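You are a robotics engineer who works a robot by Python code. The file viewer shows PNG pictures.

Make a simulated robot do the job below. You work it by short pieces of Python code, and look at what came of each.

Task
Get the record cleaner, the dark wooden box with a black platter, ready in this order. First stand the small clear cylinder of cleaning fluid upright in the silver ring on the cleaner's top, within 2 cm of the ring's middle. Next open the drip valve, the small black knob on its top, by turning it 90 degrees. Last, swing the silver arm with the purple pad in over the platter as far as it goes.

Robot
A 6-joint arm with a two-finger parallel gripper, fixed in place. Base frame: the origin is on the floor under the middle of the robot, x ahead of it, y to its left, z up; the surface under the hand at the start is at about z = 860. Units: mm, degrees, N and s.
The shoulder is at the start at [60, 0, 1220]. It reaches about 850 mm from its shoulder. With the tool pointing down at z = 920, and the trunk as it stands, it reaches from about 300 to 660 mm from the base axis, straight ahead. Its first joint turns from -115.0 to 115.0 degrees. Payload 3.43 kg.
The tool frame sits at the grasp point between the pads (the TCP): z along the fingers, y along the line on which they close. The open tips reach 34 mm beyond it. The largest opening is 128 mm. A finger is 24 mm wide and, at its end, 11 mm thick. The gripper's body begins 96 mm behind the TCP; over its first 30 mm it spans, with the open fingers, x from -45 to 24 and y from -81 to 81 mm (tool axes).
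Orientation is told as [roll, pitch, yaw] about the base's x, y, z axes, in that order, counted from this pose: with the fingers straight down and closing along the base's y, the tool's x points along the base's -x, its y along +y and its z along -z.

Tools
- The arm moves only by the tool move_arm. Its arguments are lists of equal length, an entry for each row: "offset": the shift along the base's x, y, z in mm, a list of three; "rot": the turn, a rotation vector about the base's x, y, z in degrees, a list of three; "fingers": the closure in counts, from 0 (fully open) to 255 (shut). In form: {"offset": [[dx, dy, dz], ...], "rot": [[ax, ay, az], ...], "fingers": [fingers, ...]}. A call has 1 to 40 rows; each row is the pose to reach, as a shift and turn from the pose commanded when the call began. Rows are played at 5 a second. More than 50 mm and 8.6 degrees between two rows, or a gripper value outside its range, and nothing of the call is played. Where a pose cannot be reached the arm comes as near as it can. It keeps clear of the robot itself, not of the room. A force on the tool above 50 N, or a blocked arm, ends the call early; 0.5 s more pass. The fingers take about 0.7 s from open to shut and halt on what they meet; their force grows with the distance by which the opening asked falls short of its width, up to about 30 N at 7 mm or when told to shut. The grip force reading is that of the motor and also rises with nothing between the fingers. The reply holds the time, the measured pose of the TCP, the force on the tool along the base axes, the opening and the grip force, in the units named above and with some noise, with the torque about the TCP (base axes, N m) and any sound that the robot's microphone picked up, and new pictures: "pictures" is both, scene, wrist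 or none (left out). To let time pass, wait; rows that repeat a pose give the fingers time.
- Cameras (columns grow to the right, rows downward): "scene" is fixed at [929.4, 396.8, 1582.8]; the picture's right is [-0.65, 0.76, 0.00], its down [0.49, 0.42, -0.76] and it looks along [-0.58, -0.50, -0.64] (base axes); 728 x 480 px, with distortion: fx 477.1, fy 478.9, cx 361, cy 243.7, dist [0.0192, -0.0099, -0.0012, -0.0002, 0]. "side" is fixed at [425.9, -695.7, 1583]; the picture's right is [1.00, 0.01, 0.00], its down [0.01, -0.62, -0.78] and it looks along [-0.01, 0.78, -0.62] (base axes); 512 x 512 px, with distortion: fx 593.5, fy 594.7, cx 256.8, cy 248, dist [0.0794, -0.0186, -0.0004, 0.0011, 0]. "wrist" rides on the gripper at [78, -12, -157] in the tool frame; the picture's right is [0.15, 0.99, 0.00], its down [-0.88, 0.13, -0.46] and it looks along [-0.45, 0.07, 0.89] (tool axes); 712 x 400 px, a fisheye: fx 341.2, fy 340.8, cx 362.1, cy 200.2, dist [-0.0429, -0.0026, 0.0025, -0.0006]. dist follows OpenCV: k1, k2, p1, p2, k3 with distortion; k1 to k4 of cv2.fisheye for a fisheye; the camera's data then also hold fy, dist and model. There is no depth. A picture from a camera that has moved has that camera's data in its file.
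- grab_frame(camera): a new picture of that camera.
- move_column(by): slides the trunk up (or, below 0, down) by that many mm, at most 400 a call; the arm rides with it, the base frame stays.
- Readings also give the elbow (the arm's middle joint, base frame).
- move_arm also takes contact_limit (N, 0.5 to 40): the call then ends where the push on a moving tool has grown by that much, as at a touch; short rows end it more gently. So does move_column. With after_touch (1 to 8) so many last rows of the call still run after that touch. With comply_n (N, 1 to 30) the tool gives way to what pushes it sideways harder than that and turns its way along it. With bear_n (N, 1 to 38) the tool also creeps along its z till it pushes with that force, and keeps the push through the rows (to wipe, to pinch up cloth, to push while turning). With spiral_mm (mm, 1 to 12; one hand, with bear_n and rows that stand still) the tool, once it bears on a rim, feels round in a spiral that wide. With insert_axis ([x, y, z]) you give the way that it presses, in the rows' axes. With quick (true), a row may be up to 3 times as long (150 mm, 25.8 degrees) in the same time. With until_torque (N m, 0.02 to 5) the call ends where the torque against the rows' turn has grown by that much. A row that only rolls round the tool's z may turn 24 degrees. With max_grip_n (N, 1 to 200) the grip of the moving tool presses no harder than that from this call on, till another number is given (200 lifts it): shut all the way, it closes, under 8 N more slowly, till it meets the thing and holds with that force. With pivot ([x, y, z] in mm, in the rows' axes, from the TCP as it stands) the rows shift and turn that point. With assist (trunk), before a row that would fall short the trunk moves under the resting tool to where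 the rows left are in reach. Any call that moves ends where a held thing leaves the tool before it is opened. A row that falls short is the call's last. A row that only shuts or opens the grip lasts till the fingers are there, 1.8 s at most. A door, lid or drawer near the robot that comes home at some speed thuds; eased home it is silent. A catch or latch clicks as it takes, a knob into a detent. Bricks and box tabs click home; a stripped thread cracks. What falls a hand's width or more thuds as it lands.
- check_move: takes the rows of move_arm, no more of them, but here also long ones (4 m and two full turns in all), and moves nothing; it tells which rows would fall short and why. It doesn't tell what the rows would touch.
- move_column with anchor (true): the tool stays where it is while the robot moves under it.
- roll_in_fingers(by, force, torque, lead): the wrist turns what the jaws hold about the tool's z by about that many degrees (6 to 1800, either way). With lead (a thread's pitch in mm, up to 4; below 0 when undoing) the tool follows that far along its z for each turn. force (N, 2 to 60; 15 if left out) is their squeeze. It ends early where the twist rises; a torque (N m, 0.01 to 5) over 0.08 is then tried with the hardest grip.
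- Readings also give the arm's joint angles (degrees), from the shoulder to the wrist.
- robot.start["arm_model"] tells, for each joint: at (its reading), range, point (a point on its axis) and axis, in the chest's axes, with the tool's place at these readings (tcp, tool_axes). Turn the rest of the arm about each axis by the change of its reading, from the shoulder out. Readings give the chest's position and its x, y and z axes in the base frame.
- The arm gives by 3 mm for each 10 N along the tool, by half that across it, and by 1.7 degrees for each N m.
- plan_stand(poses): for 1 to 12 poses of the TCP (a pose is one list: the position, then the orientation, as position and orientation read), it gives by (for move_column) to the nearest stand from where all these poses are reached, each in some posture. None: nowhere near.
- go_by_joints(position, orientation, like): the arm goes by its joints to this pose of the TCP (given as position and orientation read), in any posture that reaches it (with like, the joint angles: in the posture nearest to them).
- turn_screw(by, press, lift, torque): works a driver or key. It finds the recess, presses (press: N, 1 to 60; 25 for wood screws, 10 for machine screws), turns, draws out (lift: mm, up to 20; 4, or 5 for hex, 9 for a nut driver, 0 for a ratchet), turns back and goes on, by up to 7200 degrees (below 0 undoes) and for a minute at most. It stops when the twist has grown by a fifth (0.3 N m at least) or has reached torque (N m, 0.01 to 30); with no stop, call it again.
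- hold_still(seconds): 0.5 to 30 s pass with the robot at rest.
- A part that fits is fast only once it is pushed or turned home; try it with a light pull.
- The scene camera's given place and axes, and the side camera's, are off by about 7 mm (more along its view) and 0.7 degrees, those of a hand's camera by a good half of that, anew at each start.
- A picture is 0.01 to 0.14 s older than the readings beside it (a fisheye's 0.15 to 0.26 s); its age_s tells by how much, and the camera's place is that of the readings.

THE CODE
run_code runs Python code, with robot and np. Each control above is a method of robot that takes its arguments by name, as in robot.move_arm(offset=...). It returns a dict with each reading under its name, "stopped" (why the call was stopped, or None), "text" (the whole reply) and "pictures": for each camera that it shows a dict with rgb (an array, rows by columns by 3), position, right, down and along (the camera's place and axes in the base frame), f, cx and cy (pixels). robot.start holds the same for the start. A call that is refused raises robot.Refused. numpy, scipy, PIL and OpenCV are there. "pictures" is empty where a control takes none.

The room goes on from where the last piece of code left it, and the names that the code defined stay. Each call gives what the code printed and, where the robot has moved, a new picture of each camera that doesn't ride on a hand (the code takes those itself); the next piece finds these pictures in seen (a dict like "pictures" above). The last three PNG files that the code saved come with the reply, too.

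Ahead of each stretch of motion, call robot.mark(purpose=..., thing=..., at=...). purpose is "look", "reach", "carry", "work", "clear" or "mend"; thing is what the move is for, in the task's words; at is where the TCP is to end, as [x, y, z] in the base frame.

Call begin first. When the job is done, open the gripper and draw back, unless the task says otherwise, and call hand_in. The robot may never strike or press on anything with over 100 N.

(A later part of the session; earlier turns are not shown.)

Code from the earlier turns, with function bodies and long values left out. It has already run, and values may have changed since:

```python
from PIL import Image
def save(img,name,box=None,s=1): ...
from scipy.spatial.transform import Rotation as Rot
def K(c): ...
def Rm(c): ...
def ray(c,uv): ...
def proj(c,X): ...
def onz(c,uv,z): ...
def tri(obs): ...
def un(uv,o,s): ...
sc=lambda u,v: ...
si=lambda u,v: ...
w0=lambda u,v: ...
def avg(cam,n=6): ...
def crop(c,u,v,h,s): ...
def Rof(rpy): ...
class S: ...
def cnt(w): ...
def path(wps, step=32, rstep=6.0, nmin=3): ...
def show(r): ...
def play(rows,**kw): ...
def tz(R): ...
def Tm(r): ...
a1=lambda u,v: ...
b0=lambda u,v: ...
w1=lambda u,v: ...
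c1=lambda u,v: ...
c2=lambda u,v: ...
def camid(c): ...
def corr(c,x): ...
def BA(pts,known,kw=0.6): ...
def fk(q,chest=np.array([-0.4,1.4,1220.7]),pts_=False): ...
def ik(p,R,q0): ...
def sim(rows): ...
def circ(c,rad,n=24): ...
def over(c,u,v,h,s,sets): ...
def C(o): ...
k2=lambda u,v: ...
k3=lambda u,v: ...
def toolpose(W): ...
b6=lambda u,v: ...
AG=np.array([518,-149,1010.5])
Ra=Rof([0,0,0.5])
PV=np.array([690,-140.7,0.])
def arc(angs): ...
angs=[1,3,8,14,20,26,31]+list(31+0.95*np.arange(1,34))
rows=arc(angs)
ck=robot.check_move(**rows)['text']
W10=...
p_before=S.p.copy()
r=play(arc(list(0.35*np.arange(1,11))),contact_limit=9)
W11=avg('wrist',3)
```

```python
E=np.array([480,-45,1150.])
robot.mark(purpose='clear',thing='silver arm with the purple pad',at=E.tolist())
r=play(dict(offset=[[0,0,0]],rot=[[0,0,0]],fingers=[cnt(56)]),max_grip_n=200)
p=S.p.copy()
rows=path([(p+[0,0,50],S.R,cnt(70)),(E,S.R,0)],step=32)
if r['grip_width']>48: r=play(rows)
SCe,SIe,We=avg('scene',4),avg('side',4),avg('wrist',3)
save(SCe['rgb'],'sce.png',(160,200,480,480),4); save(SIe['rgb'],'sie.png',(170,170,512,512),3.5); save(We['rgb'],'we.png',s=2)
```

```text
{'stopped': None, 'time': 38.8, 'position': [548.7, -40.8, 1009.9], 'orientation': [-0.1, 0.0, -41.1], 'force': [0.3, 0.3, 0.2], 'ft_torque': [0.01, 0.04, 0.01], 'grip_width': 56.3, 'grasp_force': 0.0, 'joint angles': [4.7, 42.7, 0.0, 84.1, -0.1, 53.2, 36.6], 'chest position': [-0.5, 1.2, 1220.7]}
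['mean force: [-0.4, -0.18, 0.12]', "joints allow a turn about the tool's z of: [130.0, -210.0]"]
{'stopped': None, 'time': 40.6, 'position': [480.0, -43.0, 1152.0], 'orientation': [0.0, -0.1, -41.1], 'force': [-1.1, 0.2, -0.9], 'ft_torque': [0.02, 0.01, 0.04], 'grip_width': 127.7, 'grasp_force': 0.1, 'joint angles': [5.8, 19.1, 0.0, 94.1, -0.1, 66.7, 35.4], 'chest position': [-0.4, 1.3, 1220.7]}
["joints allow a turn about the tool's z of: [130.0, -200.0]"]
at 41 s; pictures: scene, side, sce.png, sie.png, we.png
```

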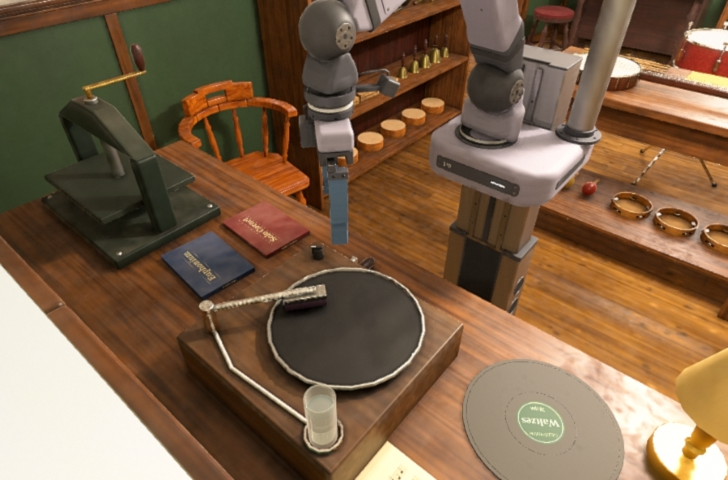

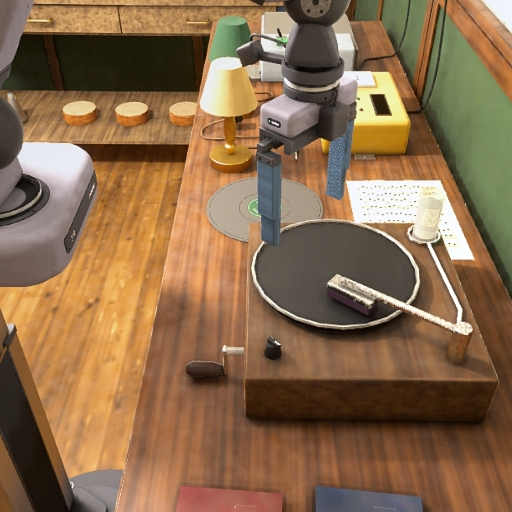

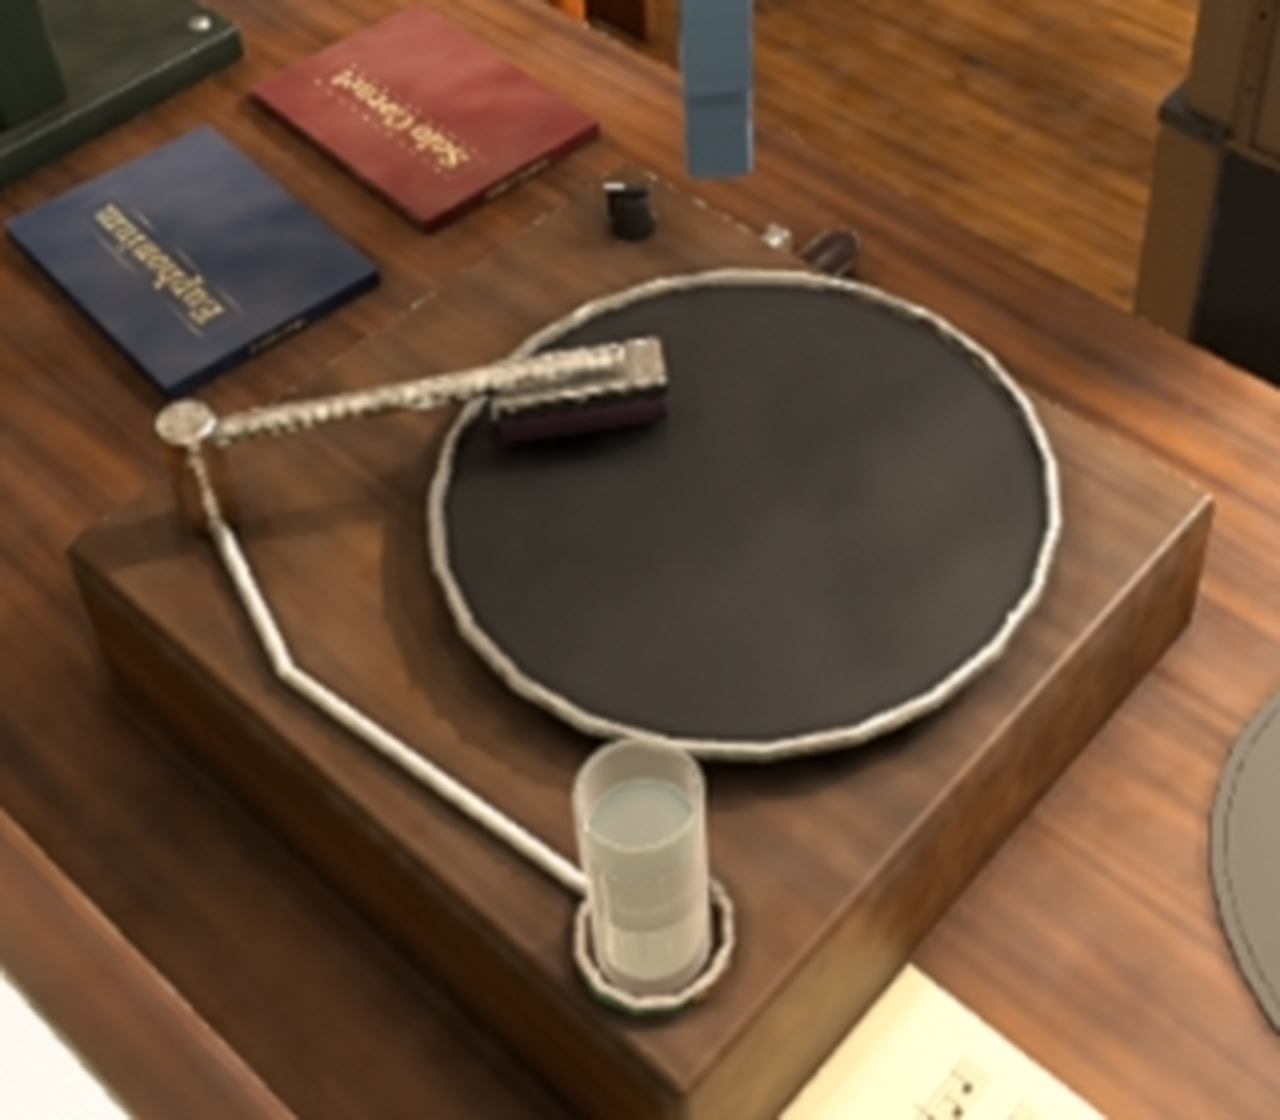

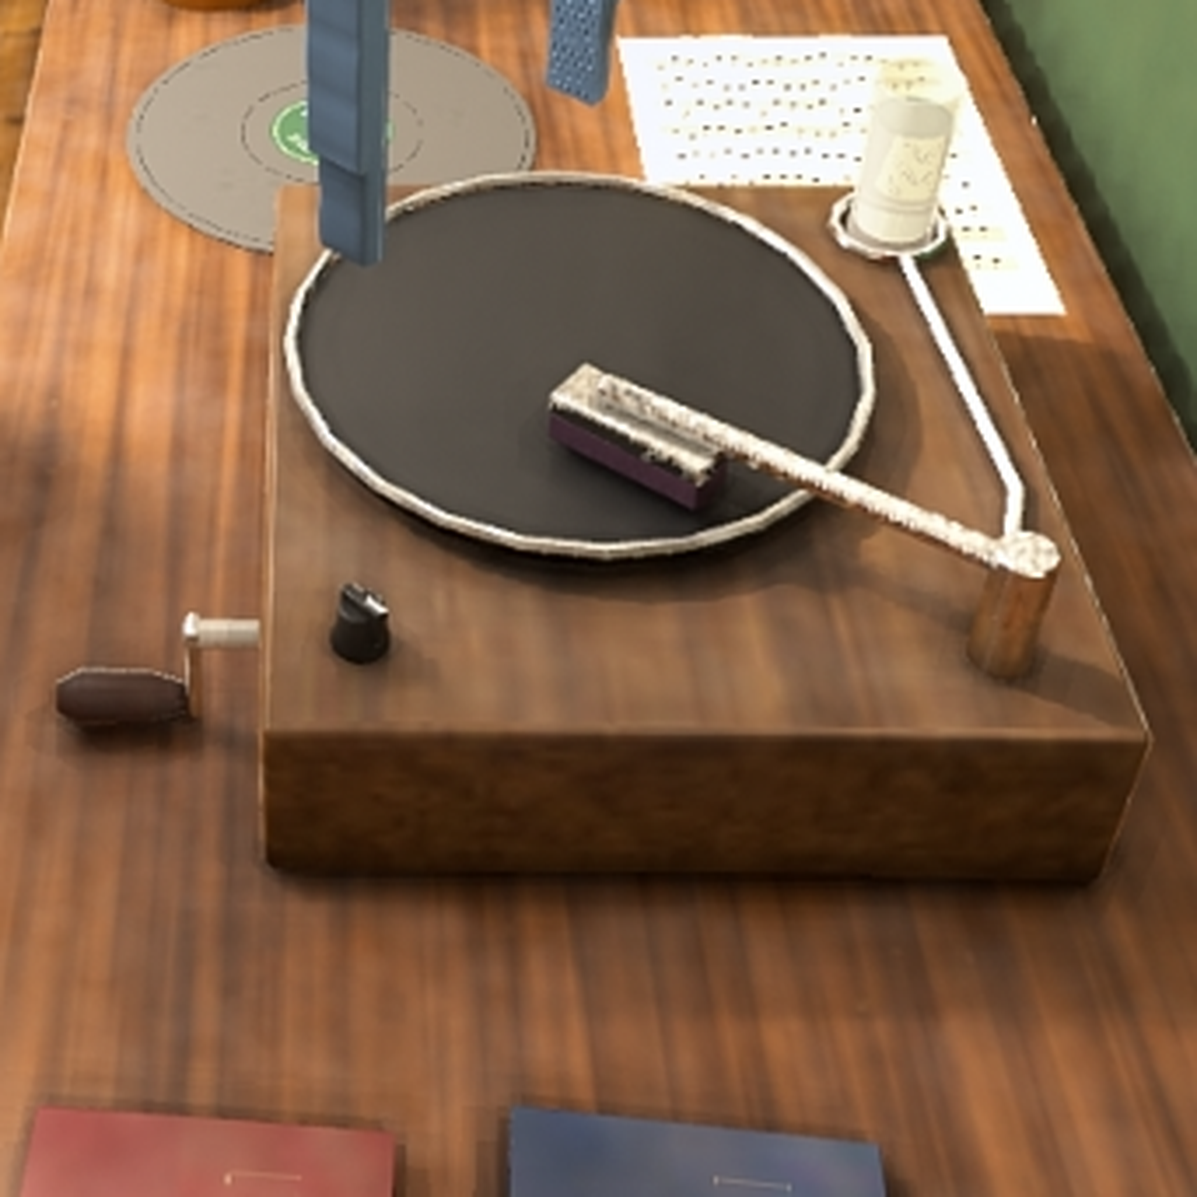

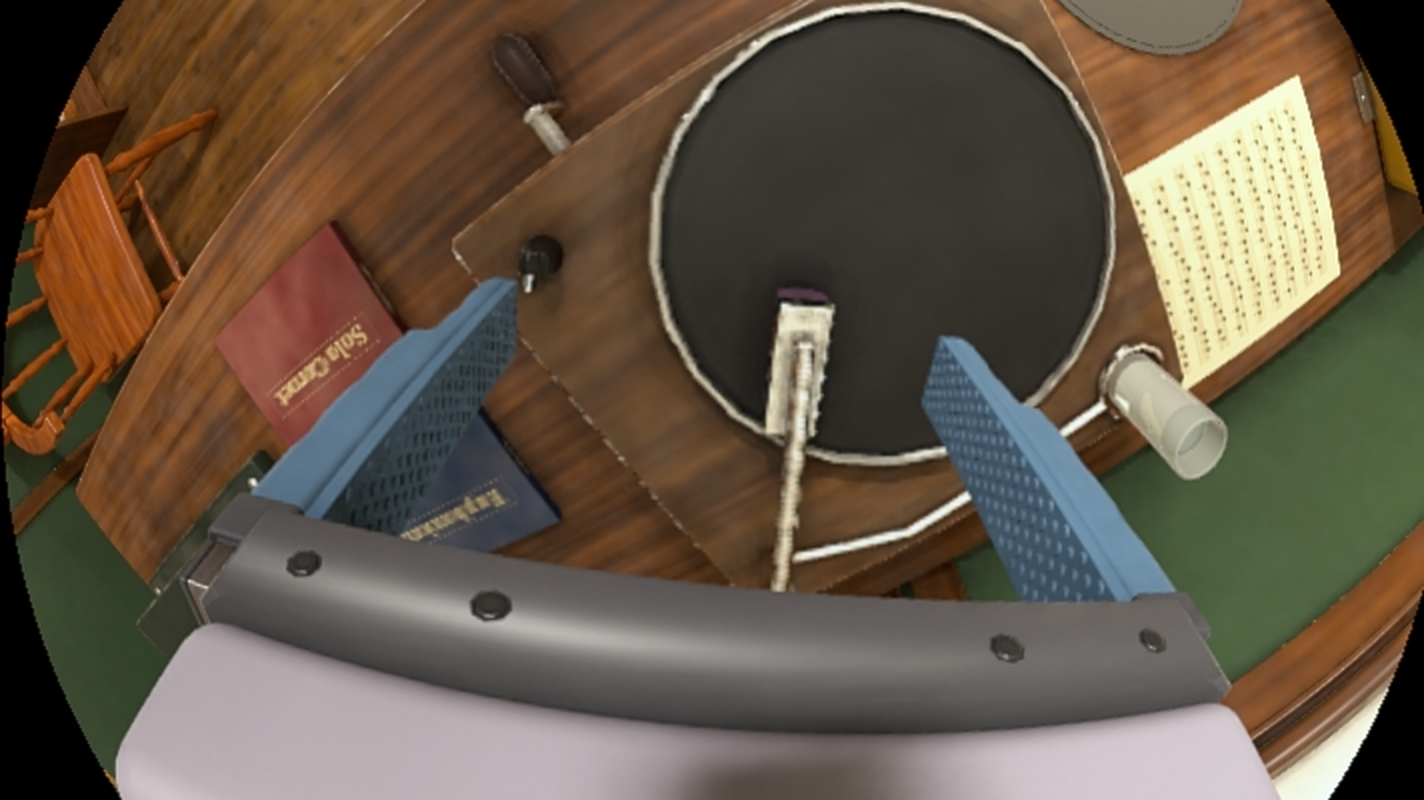

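Request:
hand_in()

```text
Handed in.
```

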